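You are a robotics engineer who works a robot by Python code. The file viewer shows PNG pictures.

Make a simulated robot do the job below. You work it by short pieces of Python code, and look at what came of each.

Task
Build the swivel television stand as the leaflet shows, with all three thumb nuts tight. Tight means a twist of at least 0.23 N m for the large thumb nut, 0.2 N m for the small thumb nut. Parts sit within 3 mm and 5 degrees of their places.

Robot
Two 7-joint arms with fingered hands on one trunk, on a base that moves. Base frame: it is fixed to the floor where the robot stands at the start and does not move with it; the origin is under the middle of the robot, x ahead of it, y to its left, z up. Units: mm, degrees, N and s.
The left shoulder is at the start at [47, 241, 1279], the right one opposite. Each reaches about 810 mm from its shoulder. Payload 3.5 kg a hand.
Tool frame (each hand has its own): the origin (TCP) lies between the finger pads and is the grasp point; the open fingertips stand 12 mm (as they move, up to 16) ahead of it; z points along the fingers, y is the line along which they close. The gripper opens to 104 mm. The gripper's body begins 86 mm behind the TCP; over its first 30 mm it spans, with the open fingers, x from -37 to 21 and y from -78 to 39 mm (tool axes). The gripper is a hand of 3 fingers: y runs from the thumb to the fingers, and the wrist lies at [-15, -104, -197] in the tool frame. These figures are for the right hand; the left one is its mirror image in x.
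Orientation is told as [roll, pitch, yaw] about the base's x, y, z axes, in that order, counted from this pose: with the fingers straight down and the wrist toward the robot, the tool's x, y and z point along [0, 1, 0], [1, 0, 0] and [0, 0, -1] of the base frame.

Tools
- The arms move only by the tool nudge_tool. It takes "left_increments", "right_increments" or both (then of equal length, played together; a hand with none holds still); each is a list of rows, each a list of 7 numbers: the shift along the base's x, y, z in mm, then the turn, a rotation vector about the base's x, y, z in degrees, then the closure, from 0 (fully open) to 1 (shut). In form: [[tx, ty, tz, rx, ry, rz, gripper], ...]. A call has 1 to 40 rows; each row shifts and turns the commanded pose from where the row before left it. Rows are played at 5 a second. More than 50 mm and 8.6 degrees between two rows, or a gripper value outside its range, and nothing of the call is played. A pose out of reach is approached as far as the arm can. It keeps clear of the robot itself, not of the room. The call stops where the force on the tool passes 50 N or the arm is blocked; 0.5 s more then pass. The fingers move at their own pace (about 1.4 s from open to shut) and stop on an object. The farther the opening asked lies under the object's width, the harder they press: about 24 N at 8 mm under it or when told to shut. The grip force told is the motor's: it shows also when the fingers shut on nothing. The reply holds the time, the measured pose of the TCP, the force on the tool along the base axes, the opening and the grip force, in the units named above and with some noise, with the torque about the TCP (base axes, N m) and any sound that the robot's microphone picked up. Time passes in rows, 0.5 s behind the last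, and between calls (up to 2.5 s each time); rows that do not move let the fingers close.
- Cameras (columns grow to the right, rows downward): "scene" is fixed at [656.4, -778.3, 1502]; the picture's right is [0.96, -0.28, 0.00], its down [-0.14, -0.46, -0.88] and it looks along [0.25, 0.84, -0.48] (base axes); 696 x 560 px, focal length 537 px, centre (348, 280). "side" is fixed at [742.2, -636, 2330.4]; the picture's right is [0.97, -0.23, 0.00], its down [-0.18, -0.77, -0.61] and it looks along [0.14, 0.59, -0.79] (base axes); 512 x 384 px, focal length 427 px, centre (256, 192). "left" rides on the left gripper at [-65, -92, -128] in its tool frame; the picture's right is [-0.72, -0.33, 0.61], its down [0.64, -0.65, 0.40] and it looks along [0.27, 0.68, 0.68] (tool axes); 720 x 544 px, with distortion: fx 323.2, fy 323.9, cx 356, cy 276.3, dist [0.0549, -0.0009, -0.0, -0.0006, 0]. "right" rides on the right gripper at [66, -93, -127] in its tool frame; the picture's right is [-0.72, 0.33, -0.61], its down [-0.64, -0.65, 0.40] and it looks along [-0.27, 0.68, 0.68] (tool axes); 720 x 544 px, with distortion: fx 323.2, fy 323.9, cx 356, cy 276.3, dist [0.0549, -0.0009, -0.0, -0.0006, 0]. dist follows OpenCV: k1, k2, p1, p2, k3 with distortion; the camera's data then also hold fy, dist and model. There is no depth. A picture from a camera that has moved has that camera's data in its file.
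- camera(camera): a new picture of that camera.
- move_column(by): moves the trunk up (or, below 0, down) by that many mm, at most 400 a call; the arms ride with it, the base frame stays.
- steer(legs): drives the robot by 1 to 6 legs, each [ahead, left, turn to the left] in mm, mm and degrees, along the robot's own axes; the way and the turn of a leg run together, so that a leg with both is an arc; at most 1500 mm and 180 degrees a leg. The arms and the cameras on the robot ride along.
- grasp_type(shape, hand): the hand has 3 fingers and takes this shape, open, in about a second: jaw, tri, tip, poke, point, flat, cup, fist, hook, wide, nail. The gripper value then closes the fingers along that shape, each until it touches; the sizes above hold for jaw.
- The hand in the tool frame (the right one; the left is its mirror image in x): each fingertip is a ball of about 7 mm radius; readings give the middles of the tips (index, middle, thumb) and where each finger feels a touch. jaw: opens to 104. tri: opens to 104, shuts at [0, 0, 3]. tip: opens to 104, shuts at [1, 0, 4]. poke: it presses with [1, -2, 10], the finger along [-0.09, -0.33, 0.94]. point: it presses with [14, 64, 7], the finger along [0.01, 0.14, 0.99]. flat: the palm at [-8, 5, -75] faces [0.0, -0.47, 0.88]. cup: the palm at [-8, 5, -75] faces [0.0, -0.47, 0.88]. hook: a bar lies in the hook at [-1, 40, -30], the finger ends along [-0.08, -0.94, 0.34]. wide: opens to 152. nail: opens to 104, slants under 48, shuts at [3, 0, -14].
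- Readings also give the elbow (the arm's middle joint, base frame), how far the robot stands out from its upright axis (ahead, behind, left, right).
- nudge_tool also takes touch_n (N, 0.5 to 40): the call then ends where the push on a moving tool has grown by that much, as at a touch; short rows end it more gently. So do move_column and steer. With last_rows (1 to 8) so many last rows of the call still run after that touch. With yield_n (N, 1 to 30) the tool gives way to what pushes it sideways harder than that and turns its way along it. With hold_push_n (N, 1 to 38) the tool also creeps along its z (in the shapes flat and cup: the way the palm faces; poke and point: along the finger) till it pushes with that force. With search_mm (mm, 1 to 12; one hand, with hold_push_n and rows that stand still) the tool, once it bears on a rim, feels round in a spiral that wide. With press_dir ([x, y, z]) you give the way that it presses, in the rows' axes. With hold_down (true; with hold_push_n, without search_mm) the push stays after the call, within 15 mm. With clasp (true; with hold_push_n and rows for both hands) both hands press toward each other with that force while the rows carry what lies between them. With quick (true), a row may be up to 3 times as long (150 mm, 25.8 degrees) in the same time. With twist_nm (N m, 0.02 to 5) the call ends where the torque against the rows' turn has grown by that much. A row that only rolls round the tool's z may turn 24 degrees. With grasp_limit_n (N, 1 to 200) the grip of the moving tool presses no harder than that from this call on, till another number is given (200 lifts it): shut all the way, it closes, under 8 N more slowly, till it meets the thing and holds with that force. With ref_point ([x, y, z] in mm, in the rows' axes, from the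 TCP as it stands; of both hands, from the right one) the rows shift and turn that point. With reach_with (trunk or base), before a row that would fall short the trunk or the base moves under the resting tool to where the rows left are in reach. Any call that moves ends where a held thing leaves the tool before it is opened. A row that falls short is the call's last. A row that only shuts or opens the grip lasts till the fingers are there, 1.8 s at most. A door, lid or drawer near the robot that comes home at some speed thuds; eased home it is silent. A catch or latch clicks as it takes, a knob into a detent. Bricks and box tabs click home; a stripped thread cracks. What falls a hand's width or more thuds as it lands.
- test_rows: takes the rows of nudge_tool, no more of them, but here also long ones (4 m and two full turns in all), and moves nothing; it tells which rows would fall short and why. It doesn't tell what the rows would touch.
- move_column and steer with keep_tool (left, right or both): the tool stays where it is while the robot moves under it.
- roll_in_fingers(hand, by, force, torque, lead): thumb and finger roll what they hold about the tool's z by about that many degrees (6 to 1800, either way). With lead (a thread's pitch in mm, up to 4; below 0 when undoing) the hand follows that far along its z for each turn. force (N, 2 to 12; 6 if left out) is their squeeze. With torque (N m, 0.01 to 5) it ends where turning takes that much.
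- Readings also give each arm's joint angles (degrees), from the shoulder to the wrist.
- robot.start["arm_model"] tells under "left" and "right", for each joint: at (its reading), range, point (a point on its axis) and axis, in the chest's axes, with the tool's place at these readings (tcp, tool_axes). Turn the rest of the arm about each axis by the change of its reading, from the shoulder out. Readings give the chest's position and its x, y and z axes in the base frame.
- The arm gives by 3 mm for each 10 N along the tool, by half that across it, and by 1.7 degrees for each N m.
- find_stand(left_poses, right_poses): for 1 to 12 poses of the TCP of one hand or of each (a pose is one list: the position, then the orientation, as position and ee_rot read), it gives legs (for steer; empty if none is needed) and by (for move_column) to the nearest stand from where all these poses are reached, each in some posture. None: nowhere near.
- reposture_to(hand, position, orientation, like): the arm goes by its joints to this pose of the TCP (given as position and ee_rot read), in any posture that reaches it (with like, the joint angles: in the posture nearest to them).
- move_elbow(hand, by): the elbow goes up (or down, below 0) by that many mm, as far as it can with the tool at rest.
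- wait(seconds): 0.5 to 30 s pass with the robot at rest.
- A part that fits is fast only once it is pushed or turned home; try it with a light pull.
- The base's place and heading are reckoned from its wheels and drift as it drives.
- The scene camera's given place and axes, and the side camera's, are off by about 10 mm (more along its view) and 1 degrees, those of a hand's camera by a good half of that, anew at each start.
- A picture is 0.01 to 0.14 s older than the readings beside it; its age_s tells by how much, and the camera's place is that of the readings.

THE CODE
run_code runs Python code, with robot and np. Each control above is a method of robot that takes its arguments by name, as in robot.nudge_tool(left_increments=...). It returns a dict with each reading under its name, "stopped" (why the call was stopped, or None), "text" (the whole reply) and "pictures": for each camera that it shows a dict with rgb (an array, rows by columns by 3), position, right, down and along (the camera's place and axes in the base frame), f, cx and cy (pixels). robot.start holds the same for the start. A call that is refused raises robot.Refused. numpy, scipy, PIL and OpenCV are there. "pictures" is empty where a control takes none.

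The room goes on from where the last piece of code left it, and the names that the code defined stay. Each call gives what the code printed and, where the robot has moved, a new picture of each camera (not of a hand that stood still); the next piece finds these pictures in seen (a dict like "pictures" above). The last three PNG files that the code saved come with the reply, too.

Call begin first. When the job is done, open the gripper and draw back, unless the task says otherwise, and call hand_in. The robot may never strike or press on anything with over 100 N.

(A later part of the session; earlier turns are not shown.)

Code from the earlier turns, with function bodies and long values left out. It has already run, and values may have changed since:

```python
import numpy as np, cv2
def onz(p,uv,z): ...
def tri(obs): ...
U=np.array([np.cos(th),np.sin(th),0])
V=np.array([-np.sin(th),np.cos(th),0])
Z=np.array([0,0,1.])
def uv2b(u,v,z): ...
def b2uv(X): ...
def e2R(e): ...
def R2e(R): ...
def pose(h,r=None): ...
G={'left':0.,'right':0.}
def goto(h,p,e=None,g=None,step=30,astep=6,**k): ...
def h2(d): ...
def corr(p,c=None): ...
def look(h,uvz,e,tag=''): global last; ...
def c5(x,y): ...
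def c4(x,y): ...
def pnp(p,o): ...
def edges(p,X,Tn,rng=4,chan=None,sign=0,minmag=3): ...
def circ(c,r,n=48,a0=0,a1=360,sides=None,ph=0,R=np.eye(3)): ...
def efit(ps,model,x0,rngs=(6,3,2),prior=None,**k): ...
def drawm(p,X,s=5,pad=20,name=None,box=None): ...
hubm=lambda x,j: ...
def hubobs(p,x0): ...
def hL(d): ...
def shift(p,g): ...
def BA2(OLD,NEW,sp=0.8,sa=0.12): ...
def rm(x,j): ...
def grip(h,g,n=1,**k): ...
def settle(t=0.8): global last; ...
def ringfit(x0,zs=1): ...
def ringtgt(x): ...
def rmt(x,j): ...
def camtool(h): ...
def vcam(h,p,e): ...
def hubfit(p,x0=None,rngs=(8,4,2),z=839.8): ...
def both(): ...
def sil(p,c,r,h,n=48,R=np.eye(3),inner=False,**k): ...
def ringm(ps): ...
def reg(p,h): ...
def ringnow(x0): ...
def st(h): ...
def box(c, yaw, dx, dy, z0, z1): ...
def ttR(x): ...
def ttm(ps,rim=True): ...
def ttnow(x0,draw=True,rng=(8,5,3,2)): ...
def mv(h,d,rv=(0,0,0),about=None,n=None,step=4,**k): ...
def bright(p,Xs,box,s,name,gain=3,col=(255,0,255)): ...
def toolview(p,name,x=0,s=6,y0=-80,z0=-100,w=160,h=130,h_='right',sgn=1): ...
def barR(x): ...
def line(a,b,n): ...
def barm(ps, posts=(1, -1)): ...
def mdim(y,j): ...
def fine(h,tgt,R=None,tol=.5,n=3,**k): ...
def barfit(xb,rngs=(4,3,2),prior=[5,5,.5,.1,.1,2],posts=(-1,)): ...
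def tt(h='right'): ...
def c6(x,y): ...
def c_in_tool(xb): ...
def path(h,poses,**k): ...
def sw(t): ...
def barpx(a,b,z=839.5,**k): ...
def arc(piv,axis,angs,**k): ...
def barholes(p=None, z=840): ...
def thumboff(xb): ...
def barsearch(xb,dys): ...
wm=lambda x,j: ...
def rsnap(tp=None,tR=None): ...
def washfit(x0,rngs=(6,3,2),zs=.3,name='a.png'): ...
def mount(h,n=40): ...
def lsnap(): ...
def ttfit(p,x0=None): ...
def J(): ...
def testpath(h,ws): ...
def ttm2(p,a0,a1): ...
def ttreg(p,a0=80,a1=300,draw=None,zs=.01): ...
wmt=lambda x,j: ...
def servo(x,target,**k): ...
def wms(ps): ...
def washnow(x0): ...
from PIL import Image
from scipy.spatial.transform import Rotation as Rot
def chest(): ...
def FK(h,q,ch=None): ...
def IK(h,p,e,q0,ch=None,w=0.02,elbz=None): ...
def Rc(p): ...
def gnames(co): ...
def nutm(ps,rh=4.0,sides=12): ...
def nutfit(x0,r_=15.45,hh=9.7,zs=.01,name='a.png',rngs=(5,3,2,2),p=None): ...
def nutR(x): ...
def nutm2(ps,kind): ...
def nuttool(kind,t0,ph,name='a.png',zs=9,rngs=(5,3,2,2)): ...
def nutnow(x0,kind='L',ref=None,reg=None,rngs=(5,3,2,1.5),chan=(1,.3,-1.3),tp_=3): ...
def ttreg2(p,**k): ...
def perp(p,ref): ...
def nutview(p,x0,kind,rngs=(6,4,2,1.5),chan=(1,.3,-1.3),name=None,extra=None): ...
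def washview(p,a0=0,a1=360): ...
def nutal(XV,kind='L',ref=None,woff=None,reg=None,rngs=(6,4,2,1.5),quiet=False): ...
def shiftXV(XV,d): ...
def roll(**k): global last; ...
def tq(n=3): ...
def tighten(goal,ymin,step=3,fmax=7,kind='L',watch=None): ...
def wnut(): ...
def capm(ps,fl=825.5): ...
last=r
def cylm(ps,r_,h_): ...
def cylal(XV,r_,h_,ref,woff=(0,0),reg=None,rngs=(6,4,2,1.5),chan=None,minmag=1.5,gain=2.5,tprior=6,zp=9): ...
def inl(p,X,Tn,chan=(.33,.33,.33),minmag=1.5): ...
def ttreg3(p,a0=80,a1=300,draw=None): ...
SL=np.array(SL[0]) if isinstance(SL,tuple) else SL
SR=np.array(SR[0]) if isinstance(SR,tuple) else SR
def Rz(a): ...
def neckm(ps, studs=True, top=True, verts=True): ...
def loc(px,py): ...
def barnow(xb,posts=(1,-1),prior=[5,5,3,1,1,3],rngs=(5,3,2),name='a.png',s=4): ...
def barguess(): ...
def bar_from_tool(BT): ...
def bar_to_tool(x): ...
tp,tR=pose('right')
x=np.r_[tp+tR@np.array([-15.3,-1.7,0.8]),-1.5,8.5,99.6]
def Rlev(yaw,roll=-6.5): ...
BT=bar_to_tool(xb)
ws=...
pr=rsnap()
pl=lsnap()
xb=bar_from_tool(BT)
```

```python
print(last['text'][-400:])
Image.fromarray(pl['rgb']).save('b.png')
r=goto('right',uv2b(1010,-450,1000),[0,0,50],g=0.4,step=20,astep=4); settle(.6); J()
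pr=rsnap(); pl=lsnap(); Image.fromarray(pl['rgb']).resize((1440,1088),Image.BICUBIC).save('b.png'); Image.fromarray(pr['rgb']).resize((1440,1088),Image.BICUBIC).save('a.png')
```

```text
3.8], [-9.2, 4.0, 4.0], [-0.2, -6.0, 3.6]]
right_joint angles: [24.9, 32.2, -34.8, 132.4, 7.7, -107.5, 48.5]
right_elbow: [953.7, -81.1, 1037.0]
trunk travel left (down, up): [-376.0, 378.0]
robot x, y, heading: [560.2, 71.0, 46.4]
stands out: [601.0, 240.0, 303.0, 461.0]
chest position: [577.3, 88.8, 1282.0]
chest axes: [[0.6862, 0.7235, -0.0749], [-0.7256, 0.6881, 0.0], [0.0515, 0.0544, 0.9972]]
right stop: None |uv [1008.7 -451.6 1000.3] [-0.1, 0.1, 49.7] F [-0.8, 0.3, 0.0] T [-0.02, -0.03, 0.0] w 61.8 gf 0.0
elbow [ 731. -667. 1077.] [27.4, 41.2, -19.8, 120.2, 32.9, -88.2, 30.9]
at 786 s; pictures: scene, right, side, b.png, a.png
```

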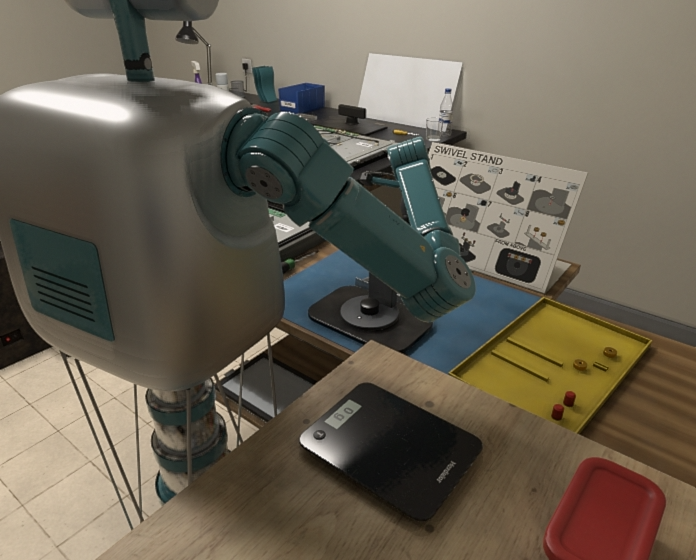

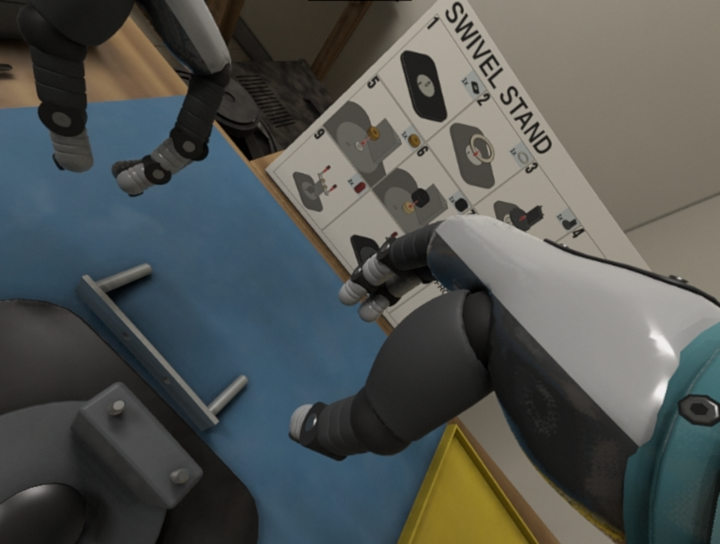

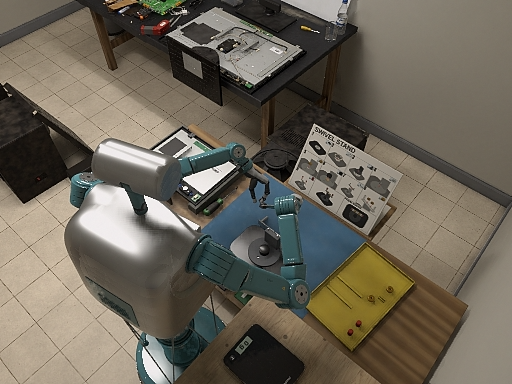

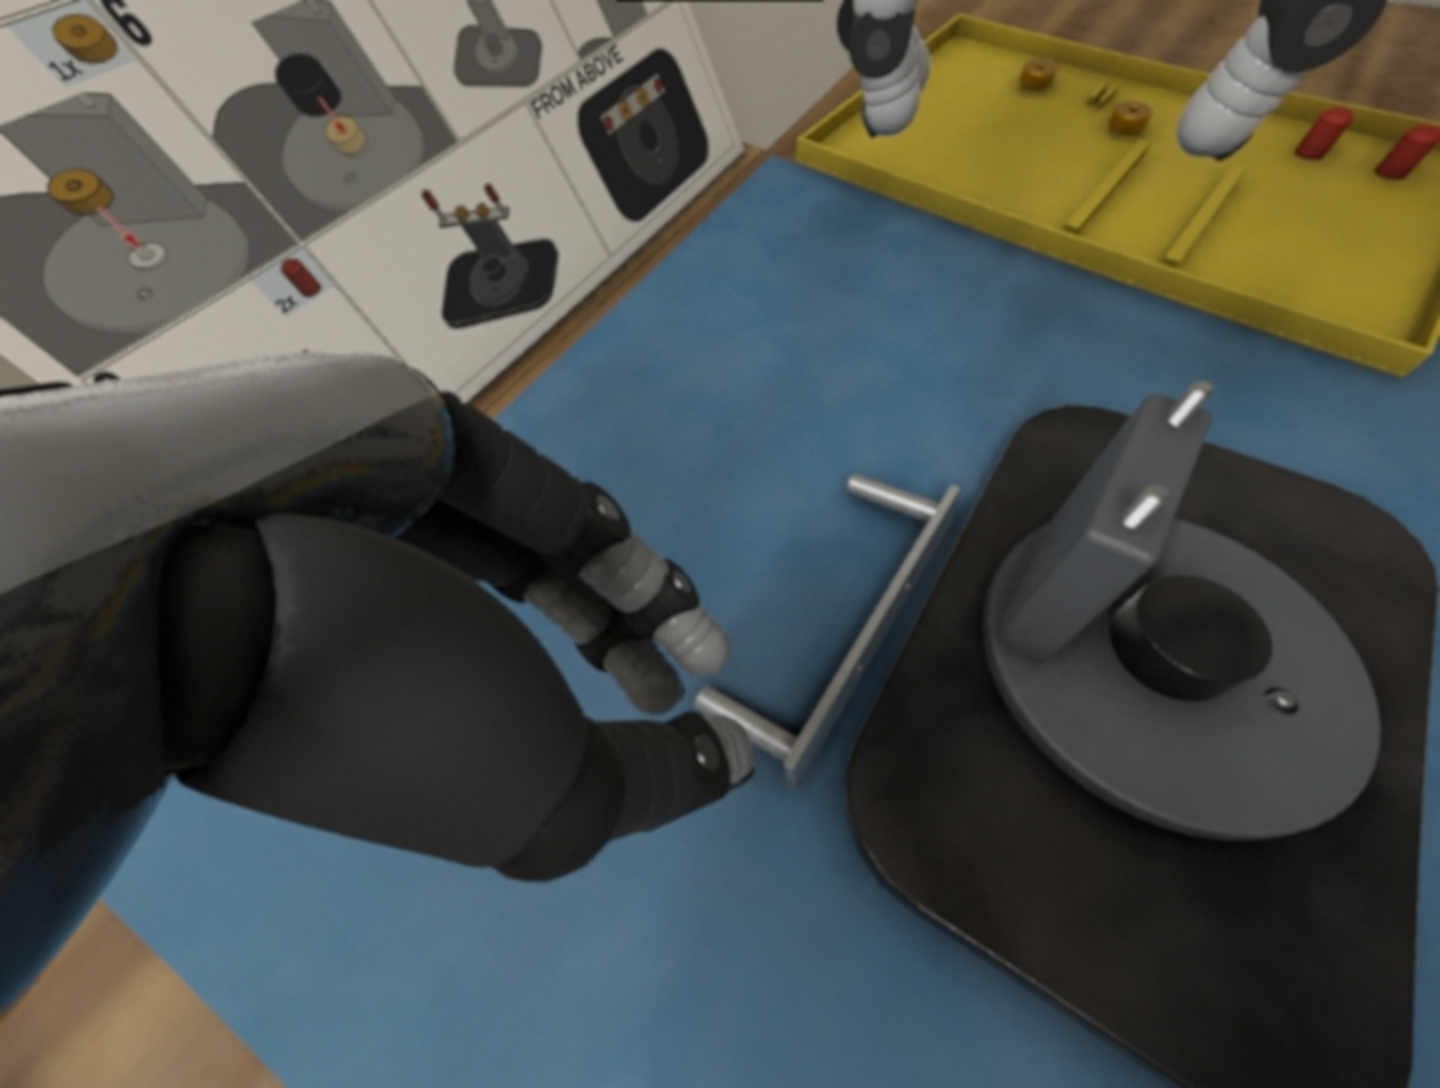

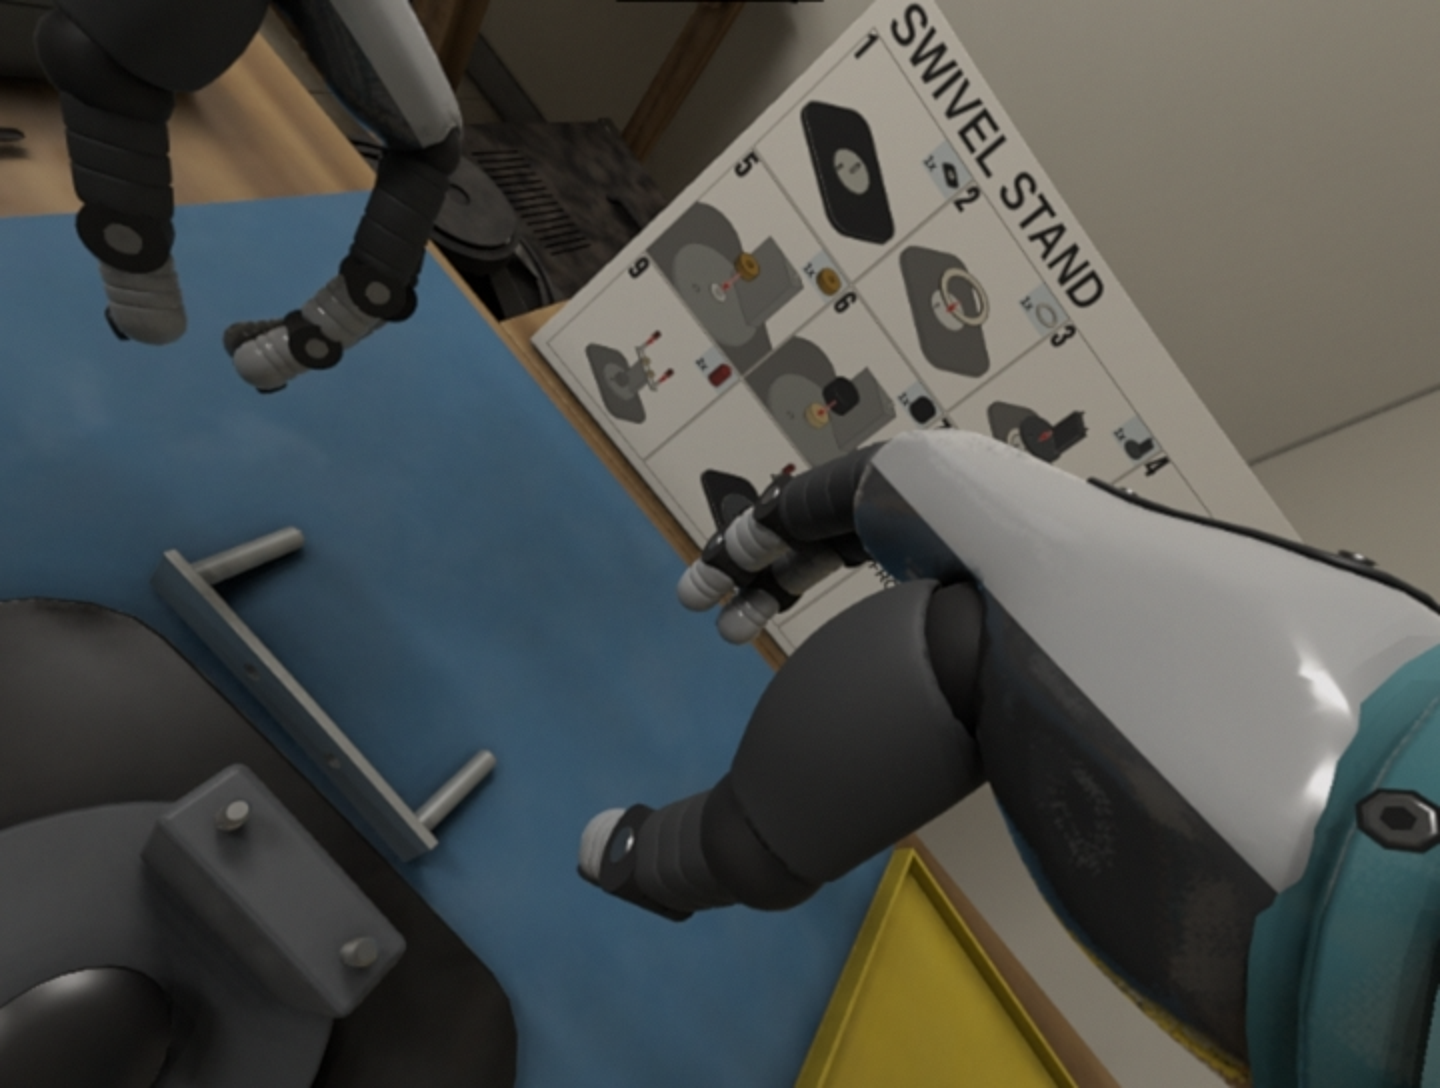

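```python
def T3(a,b):
    X,e=tri([(pr,(a[0]/2-.25,a[1]/2-.25)),(pl,(b[0]/2-.25,b[1]/2-.25))]); print(b2uv(X),e); return np.array(X)
A=T3((171,553),(790,764)); B=T3((434,846),(954,488))
P1_=T3((299,538),(702,697)); P2_=T3((488,757),(851,484))
print(np.linalg.norm(A-B),np.linalg.norm(P1_-P2_))
for px in ((180,657),(300,778),(420,895)): print(b2uv(onz(pr,(px[0]/2,px[1]/2),835)))
```

```text
[ 990.47 -306.9   847.5 ] [1.0, 1.0]
[ 988.05 -457.05  845.6 ] [1.3, 1.3]
[1035.98 -316.23  827.5 ] [0.4, 0.4]
[1033.23 -448.47  828.  ] [0.9, 0.9]
150.18558519378612 132.26662466397184
[ 971.92 -339.48  835.  ]
[ 972.48 -402.22  835.  ]
[ 974.95 -468.48  835.  ]
at 786 s; pictures: none, as the robot has not moved
```

```python
print(IK('left',uv2b(1010,-160,950),[0,0,-35],last['left_joint angles']))
r=goto('left',uv2b(1010,-160,950),[0,0,-35],step=20,astep=4,touch_n=8); print(last['left_joint angles'])
def Rp(yaw,pitch):
    # pitch>0: top of hand leans toward the finger side (+y)
    R_=e2R([0,0,yaw]); return Rot.from_rotvec(R_[:,0]*pitch,degrees=True).as_matrix()@R_
R9=Rp(35,12); print(b2uv(R9[:,2]),b2uv(R9[:,1]))
xs=np.r_[uv2b(989,-382,835),Rot.from_rotvec(V*99,degrees=True).as_rotvec(degrees=True)[:2],35]
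r=goto('right',uv2b(1010,-345,985),Rp(35,12),g=0.8,step=20,astep=4,touch_n=5); J()
r=goto('right',uv2b(995,-342,885),R9,step=15,astep=4,touch_n=3); settle(.6); J(); tt()
pr=rsnap(); pl=lsnap(); Image.fromarray(pl['rgb']).save('b.png')
```

```text
(array([ 58.,  11., -49.,  68.,  69., -73., -44.]), np.float64(0.0), array([ 736.,   56., 1117.]))
left stop: None |uv [1008.9 -159.   949.8] [0.2, 0.0, -35.0] F [-0.4, -0.6, 0.4] T [0.0, -0.04, -0.01] w 10.4 gf 0.1
[60.2, 13.7, -55.1, 68.1, 74.3, -69.7, -43.4]
[-0.21  0.   -0.98] [ 0.98 -0.02 -0.21]
right stop: None |uv [1010.2 -345.4  984. ] [0.1, 11.9, 35.1] F [-0.2, 0.0, 0.7] T [-0.01, 0.02, 0.01] w 20.3 gf 0.0
elbow [ 791. -549. 1064.] [42.0, 19.5, -33.4, 104.5, 20.2, -106.6, 46.4]
right stop: None |uv [ 994.8 -341.3  885.7] [-0.2, 12.4, 35.3] F [0.0, 0.6, 0.2] T [-0.01, 0.03, -0.03] w 20.3 gf 0.1
elbow [ 753. -557. 1034.] [32.6, 20.3, -38.0, 98.8, 14.6, -92.3, 48.8]
tips [[8.8, 17.2, 4.1], [-7.9, 17.5, 4.1], [1.2, -17.8, 2.3]] touch None meanF [0.02, 0.03, -0.01]
at 801 s; pictures: scene, right, left, side, b.png
```

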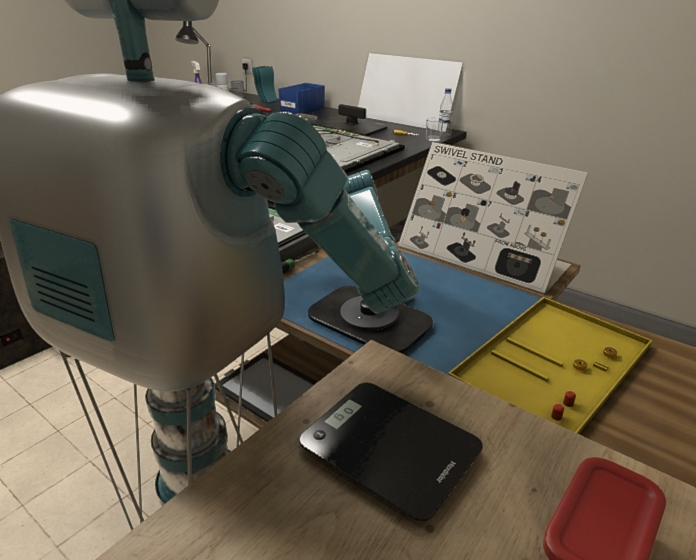

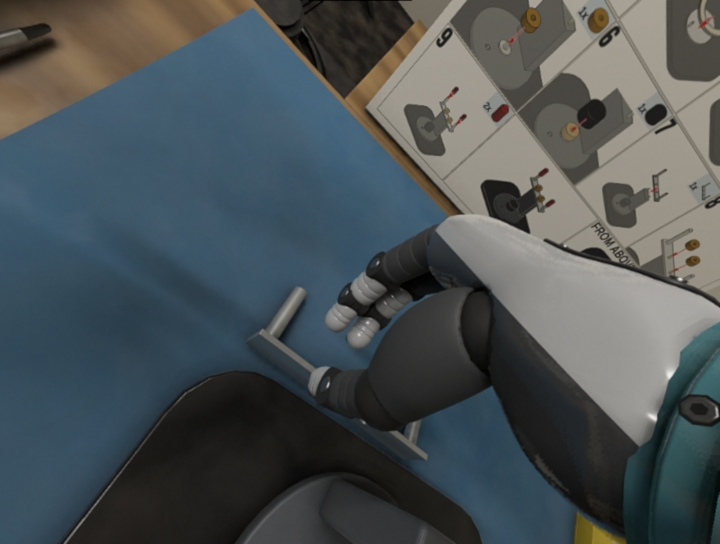

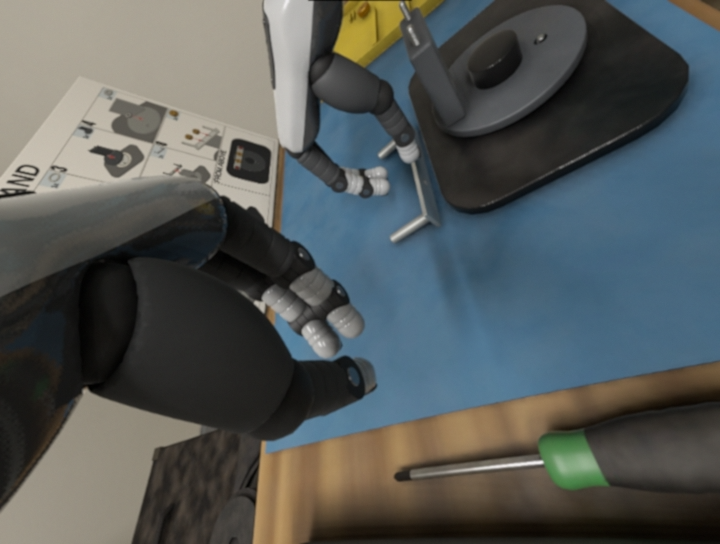

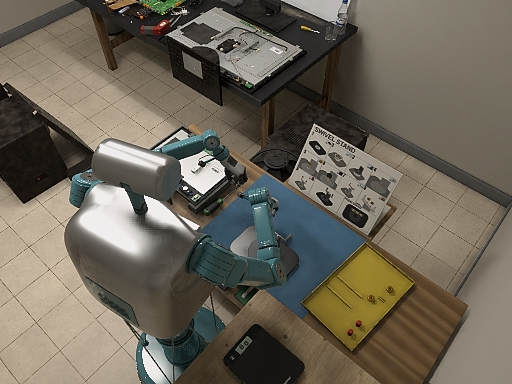

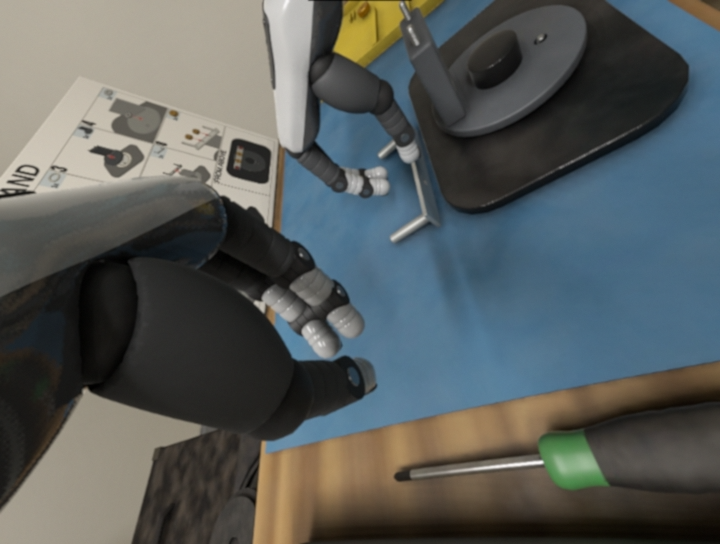

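```python
r=grip('right',0.86,n=1)
r=goto('right',uv2b(991.5,-343,860),R9,step=8,touch_n=3); fine('right',uv2b(991,-343,858),R9)
pl=lsnap(); bright(pl,[A,B],(340,110,500,270),5,'b.png',1.6)
r=goto('right',uv2b(990,-343,840),R9,step=2.5,touch_n=2.5); settle(.5); tt()
pl=lsnap(); bright(pl,[A,B],(340,110,500,270),5,'a.png',1.6)
```

```text
right stop: None |uv [ 994.8 -341.2  885.8] [-0.2, 12.4, 35.3] F [-0.5, -0.3, -1.3] T [0.03, -0.01, 0.01] w 14.9 gf 0.0
right stop: None |uv [ 991.5 -343.8  860. ] [0.2, 12.0, 34.8] F [-0.2, 0.1, 0.1] T [-0.01, 0.02, 0.02] w 13.7 gf 0.0
right stop: None |uv [ 991.  -341.4  859.5] [-0.1, 12.3, 35.4] F [0.0, 0.0, 0.6] T [-0.01, 0.0, 0.03] w 13.7 gf 0.0
right stop: stopped in row 8 (right hand): the force on the tool changed by as much as was asked; the  |uv [ 990.9 -343.9  844. ] [0.0, 12.3, 34.8] F [-0.4, 0.3, 0.1] T [0.0, 0.0, -0.02] w 15.0 gf 0.1
tips [[8.5, 14.2, 4.5], [-8.9, 13.9, 3.7], [0.1, -15.1, 3.1]] touch None meanF [0.19, 0.47, 0.05]
at 810 s; pictures: scene, right, side, b.png, a.png
```

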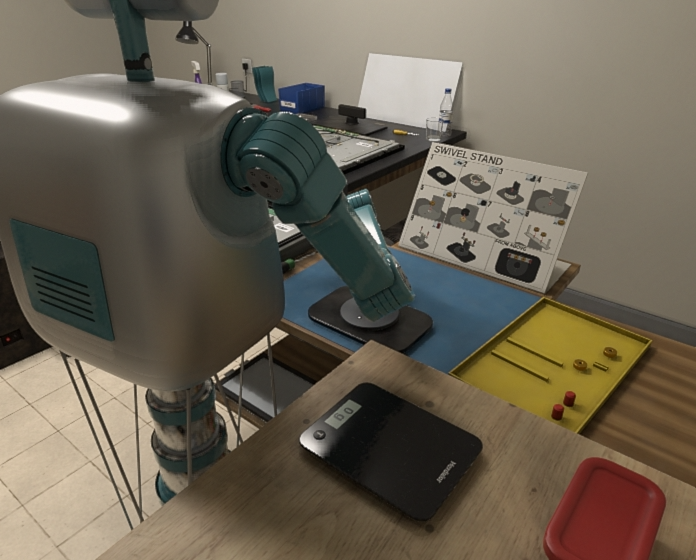

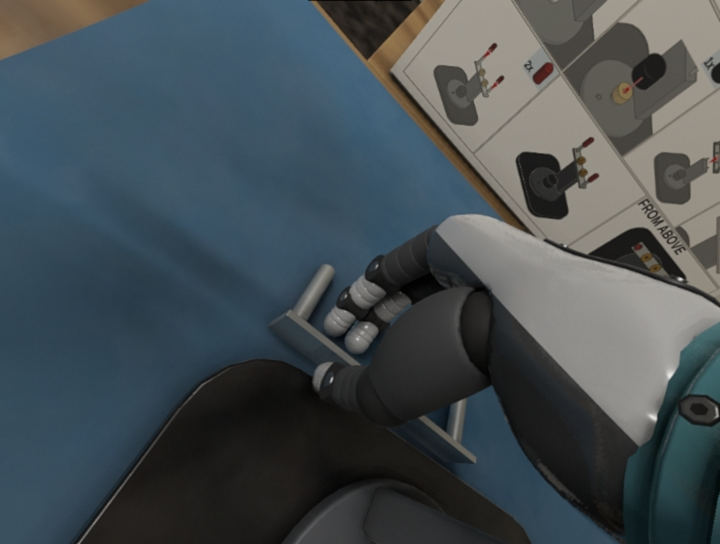

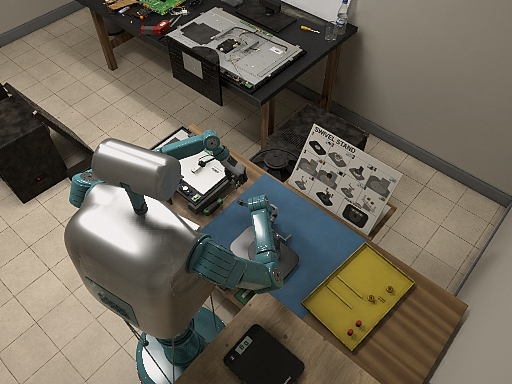

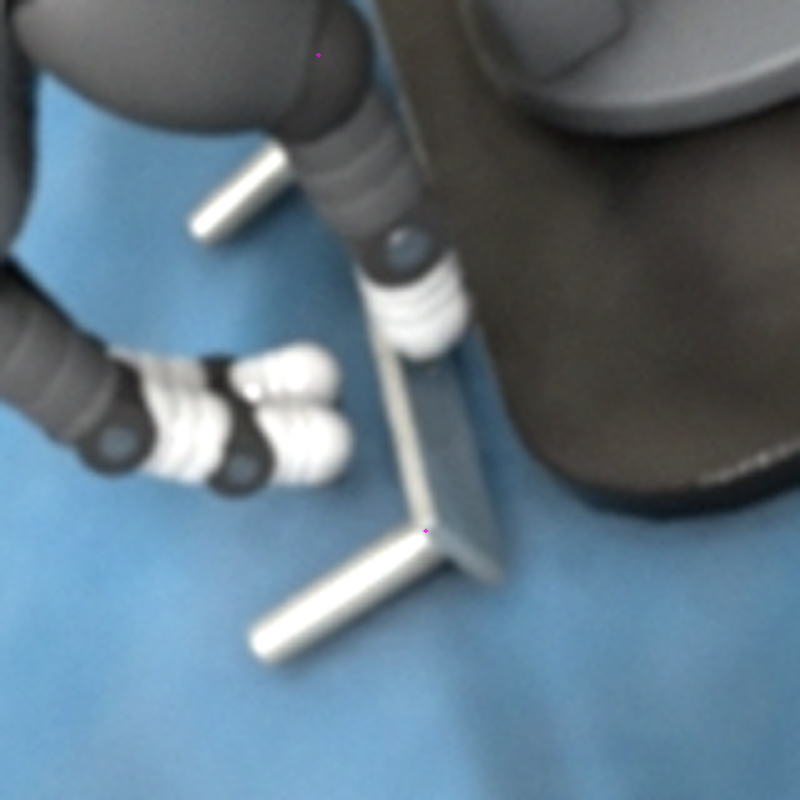

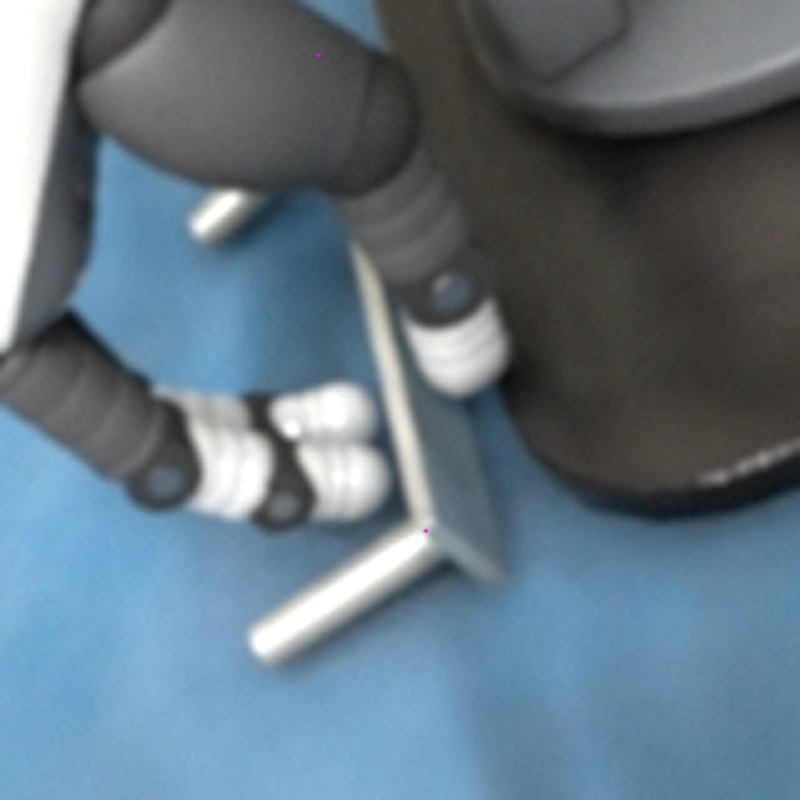

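```python
r=mv('right',5*U+0.5*Z,n=3,touch_n=3)
r=mv('right',-5.5*Z+1*U,n=4,touch_n=2.5); settle(.5); tt()
r=grip('right',1,n=2,grasp_limit_n=12); settle(.8); st('right'); tt()
pl=lsnap(); bright(pl,[A,B],(340,110,500,270),5,'a.png',1.6)
```

```text
right stop: None |uv [ 994.3 -343.8  843.6] [0.1, 11.9, 34.9] F [-0.6, -0.3, 0.2] T [0.02, -0.03, 0.03] w 14.6 gf 0.1
right stop: None |uv [ 995.7 -343.4  839.5] [0.2, 11.9, 34.9] F [-0.4, -0.1, 0.1] T [0.0, -0.03, 0.02] w 14.3 gf 0.0
tips [[8.5, 14.2, 4.5], [-8.9, 13.9, 3.7], [0.1, -15.7, 3.1]] touch [None, None, [0.3, -13.4, 5.1]] meanF [-0.24, -0.14, 0.41]
right stop: None |uv [ 997.2 -344.6  838.1] [0.1, 11.9, 34.9] F [0.0, -1.1, 0.2] T [0.01, -0.04, -0.03] w 0.2 gf 11.9
right stop: None |uv [ 997.3 -344.6  838.3] [0.2, 11.8, 34.9] F [0.4, -0.4, 0.4] T [0.04, -0.05, -0.05] w 0.2 gf 11.7
tips [[9.6, 2.9, 3.8], [-8.5, 3.1, 3.8], [1.4, -11.0, 3.3]] touch [[9.5, -1.7, 5.3], [-7.6, -1.4, 4.8], [0.2, -5.5, 3.5]] meanF [0.37, -0.19, 0.44]
at 815 s; pictures: scene, right, side, a.png
```

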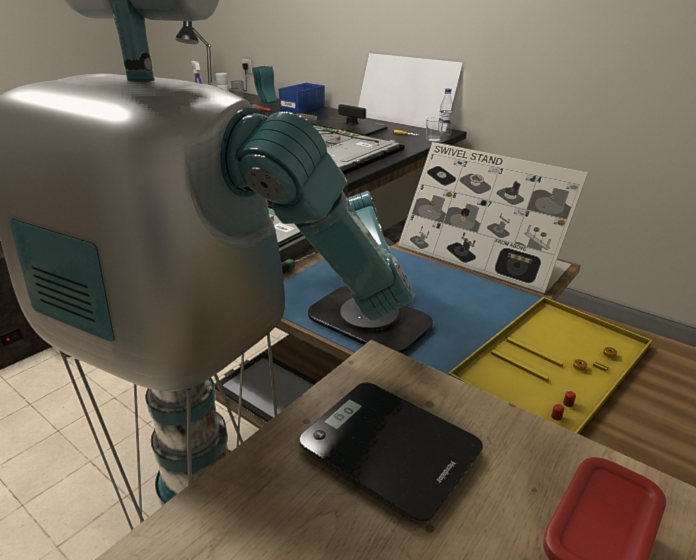

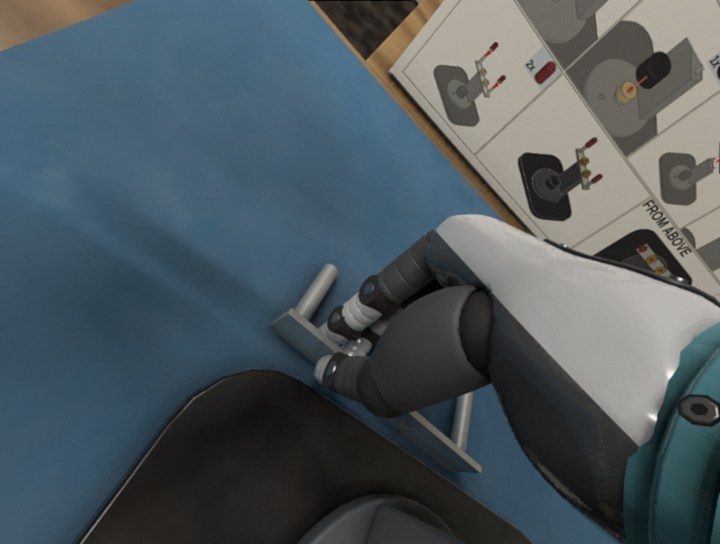

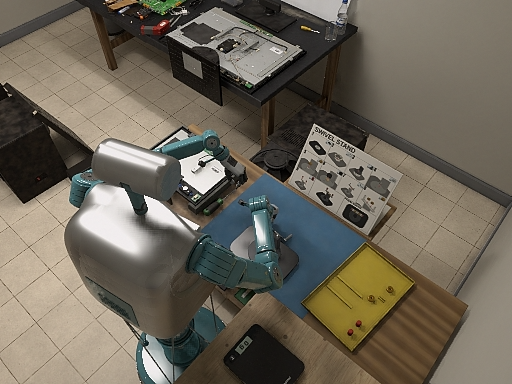

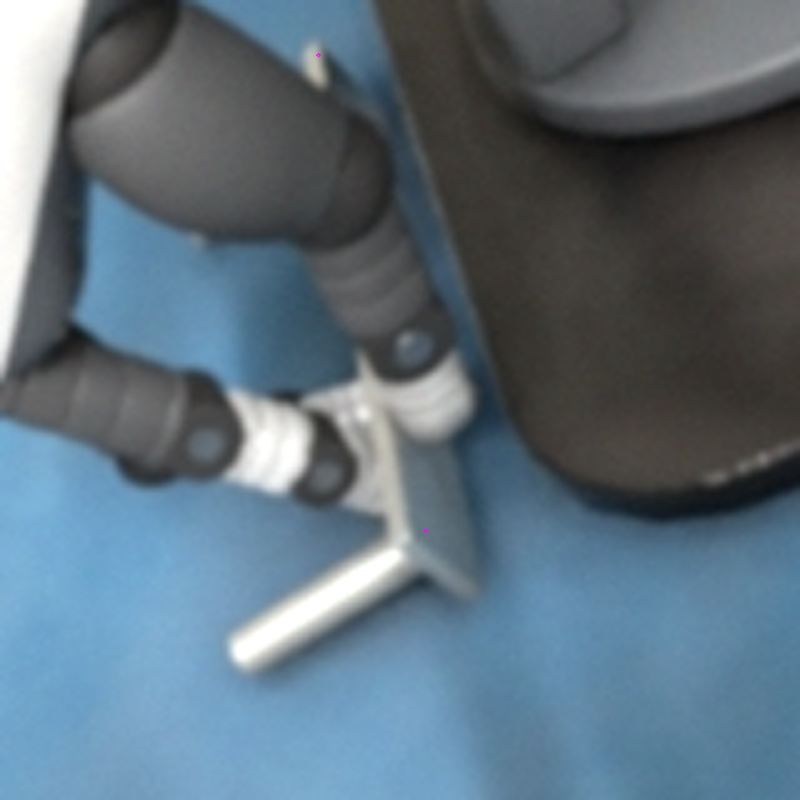

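```python
pr=rsnap()
for px in ((392,72),(500,198),(313,2)): print(b2uv(onz(pr,px,822)))
r=mv('right',uv2b(85,-30,0.8),n=14,touch_n=7); settle(.5); st('right'); tt(); J()
pl=lsnap(); Image.fromarray(pl['rgb']).save('b.png')
```

```text
[1249.81 -269.28  822.  ]
[1248.03 -434.55  822.  ]
[1227.02 -190.12  822.  ]
right stop: None |uv [1080.9 -373.8  839.2] [0.1, 11.9, 34.9] F [0.2, -0.4, -1.8] T [0.01, 0.01, 0.01] w 0.2 gf 11.6
right stop: None |uv [1080.8 -373.8  839.2] [0.2, 11.9, 34.9] F [0.4, 0.3, 0.6] T [-0.01, 0.0, 0.0] w 0.2 gf 12.3
tips [[9.6, 2.9, 3.8], [-9.4, 3.7, 4.4], [1.4, -11.0, 3.3]] touch [[9.6, -2.3, 4.6], [-8.9, -2.2, 4.6], [1.0, -6.8, 3.0]] meanF [-0.42, 0.16, -0.58]
elbow [ 783. -543. 1056.] [40.3, 17.8, -35.7, 71.9, 17.6, -74.4, 39.1]
at 819 s; pictures: scene, right, side, b.png
```

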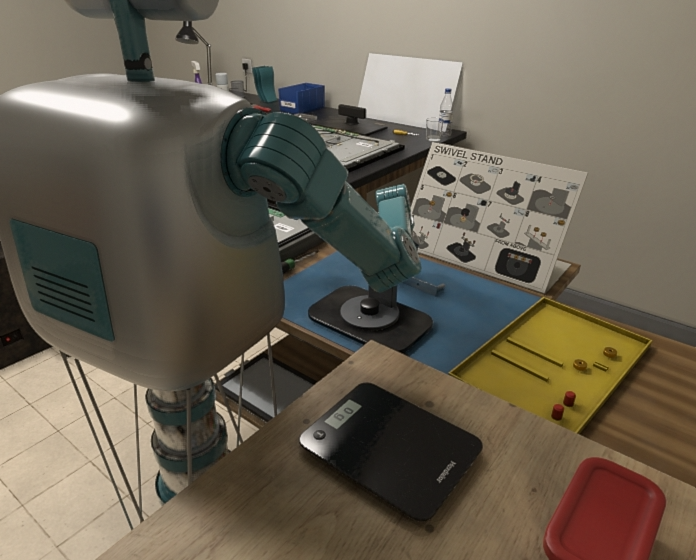

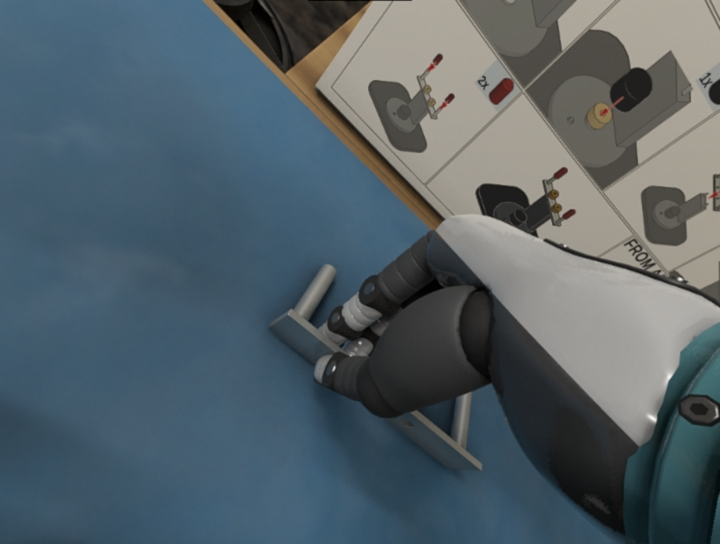

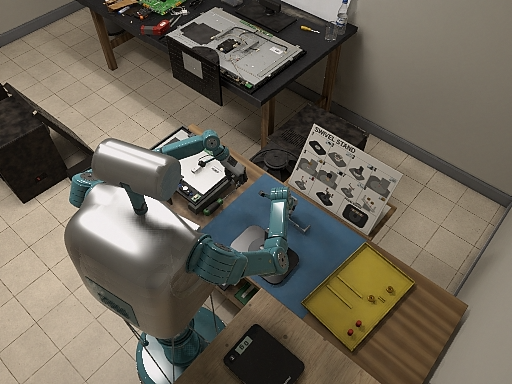

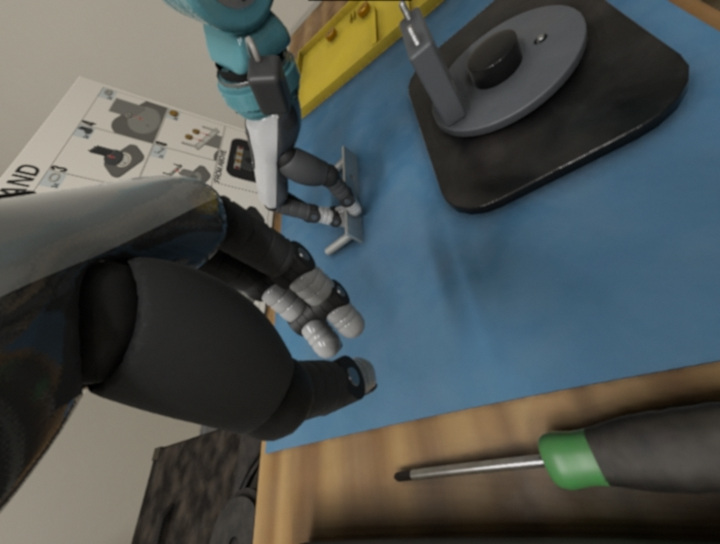

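```python
tp0_,tR=pose('right')
face=tp0_+tR@np.array([0,-2,4.5]); print('top face',b2uv(face))
r=grip('right',0.8,n=1)
r=mv('right',[0,0,12],n=3); r=grip('right',0.4,n=2); tt()
tip=np.mean(np.array(last['right_fingertips'])[:2],0)
fu=b2uv(face); want=uv2b(fu[0]+14,fu[1]-38,839)
r=goto('right',want-tR@tip+Z*8,step=8,touch_n=3); fine('right',want-tR@tip); tt()
pl=lsnap(); bright(pl,[face],(260,110,420,270),5,'b.png',1.6)
r=mv('right',-24*U,n=16,touch_n=5); settle(.8); tt()
pl=lsnap(); bright(pl,[face],(260,110,420,270),5,'a.png',1.6)
```

```text
top face [1077.94 -373.7   835.21]
right stop: None |uv [1080.9 -373.8  839.6] [0.2, 11.9, 34.9] F [-0.2, 0.2, 0.4] T [0.02, 0.02, 0.01] w 18.8 gf 0.1
right stop: None |uv [1082.2 -373.2  851.6] [0.2, 11.9, 34.9] F [-0.2, -0.2, -0.3] T [0.0, 0.02, -0.02] w 18.8 gf 0.0
right stop: None |uv [1080.6 -374.   851.1] [0.2, 11.9, 34.9] F [-0.5, 0.1, 0.2] T [-0.03, 0.0, -0.01] w 63.6 gf 0.1
tips [[9.0, 38.5, 4.0], [-7.9, 36.9, 3.8], [0.0, -39.7, 3.0]] touch None meanF [0.14, -0.16, 0.08]
right stop: None |uv [1056.2 -412.6  858.8] [0.2, 11.9, 34.9] F [-0.2, -0.6, -0.3] T [0.02, 0.01, 0.0] w 63.6 gf 0.1
right stop: None |uv [1055.6 -412.1  849.8] [0.2, 11.9, 34.9] F [0.3, -0.3, 0.2] T [-0.03, -0.01, 0.01] w 63.6 gf 0.1
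tips [[9.0, 38.5, 4.0], [-7.9, 36.9, 3.8], [0.0, -39.7, 3.0]] touch None meanF [-0.13, -0.01, -0.02]
right stop: None |uv [1031.8 -412.   850. ] [0.2, 11.9, 34.9] F [0.3, -0.1, -0.4] T [0.01, 0.0, 0.0] w 64.3 gf 0.0
tips [[8.2, 38.6, 4.3], [-7.9, 36.9, 3.8], [0.0, -39.7, 3.0]] touch None meanF [0.14, 0.48, -0.24]
at 833 s; pictures: scene, right, side, b.png, a.png
```

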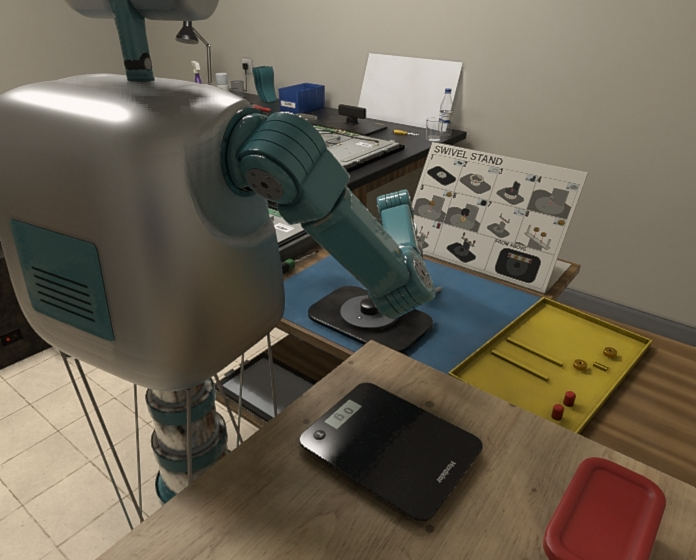

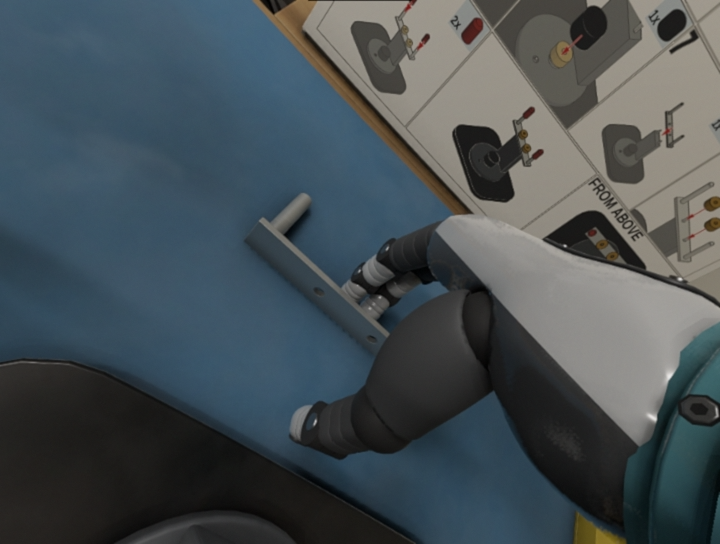

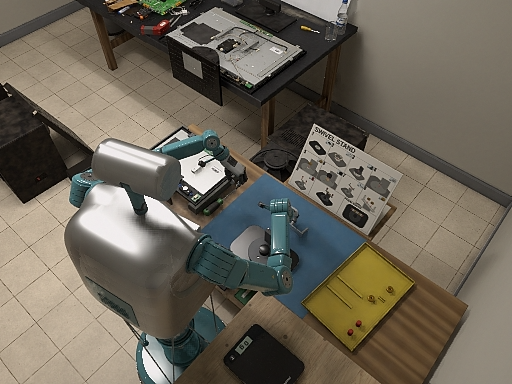

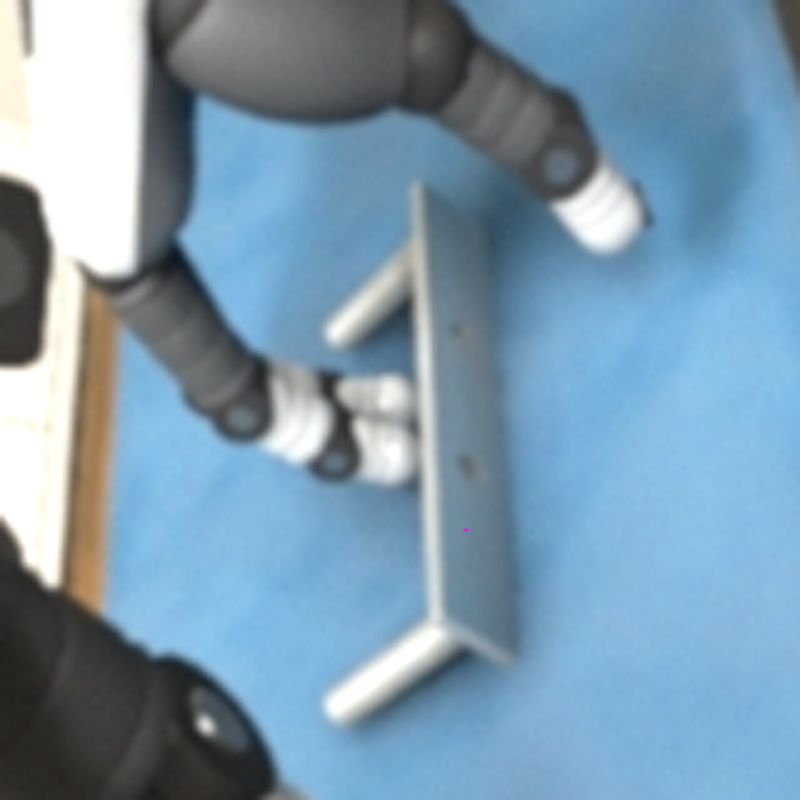

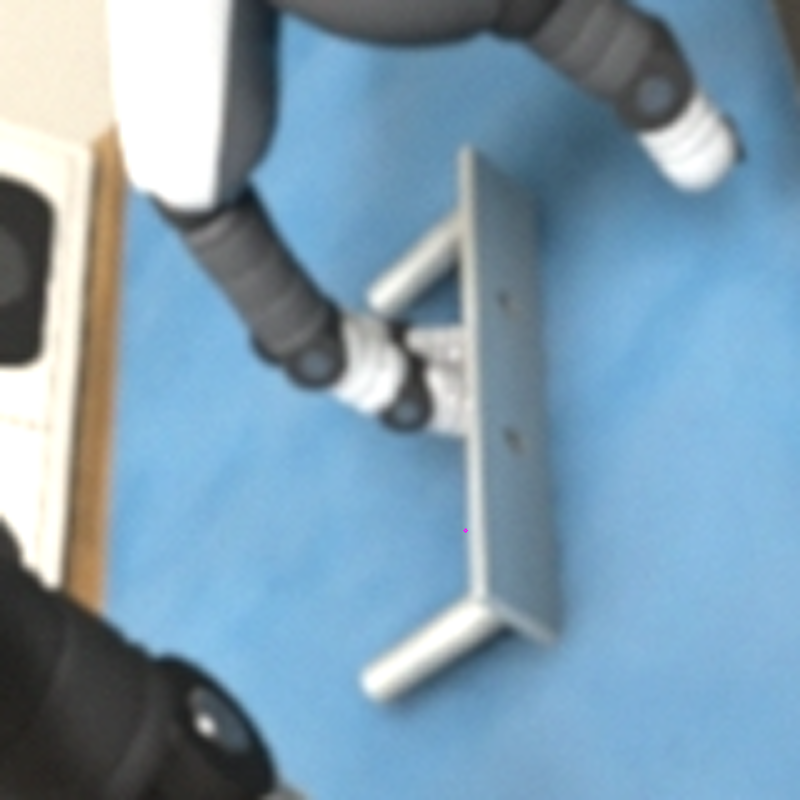

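```python
r=mv('right',8*U+5*Z,n=2); r=mv('right',[0,0,50],n=3,touch_n=4)
r=goto('right',uv2b(1085,-450,925),[0,0,60],step=20,astep=5,touch_n=6); J()
r=robot.grasp_type(shape='tip',hand='right'); last=r; G['right']=0
def Rr_(yaw,roll):
    R_=e2R([0,0,yaw]); return Rot.from_rotvec(V*roll,degrees=True).as_matrix()@R_   # roll<0: top of the hand toward -u
print(b2uv(Rr_(126,-12)[:,2]))
for rl,P_ in ((-12,(1100,-478,832)),(-30,(1085,-478,852)),(-40,(1060,-478,866))): print(IK('right',uv2b(*P_),R2e(Rr_(126,rl)),last['right_joint angles']))
r=goto('right',uv2b(1095,-478,900),Rr_(126,-14),g=0.7,step=20,astep=5,touch_n=6); settle(.6); J()
pr=rsnap(); pl=lsnap(); Image.fromarray(pl['rgb']).resize((1440,1088),Image.BICUBIC).save('b.png'); Image.fromarray(pr['rgb']).resize((1440,1088),Image.BICUBIC).save('a.png')
```

```text
right stop: None |uv [1038.6 -413.5  854.7] [0.2, 11.9, 34.9] F [0.2, -1.2, -0.3] T [0.0, 0.0, 0.02] w 64.3 gf 0.0
right stop: None |uv [1039.7 -412.6  903.8] [0.2, 11.9, 34.9] F [-0.1, 0.2, -0.2] T [0.0, 0.0, 0.03] w 64.4 gf 0.1
right stop: None |uv [1086.4 -449.6  927.9] [-0.2, -0.3, 59.7] F [-0.1, -0.2, 0.7] T [0.03, 0.02, 0.0] w 64.4 gf 0.0
elbow [ 760. -647. 1081.] [34.6, 37.9, -28.3, 92.9, 38.7, -66.7, 12.0]
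[ 0.21  0.   -0.98]
(array([ 45.,  26., -19.,  45.,  71., -72., -99.]), np.float64(0.0), array([ 801., -588., 1089.]))
(array([ 26.,  37., -21.,  76.,  75., -54., -94.]), np.float64(0.0), array([ 730., -650., 1062.]))
(array([ 17.,  46., -25.,  90.,  75., -38., -91.]), np.float64(0.0), array([ 692., -693., 1073.]))
right stop: None |uv [1093.4 -479.2  897.8] [-13.9, 0.3, 126.1] F [-0.9, -0.6, -0.1] T [0.03, 0.0, -0.01] w 32.4 gf 0.1
elbow [ 787. -646. 1111.] [44.8, 39.3, -33.4, 65.2, 82.8, -69.0, -83.5]
at 845 s; pictures: scene, right, side, b.png, a.png
```

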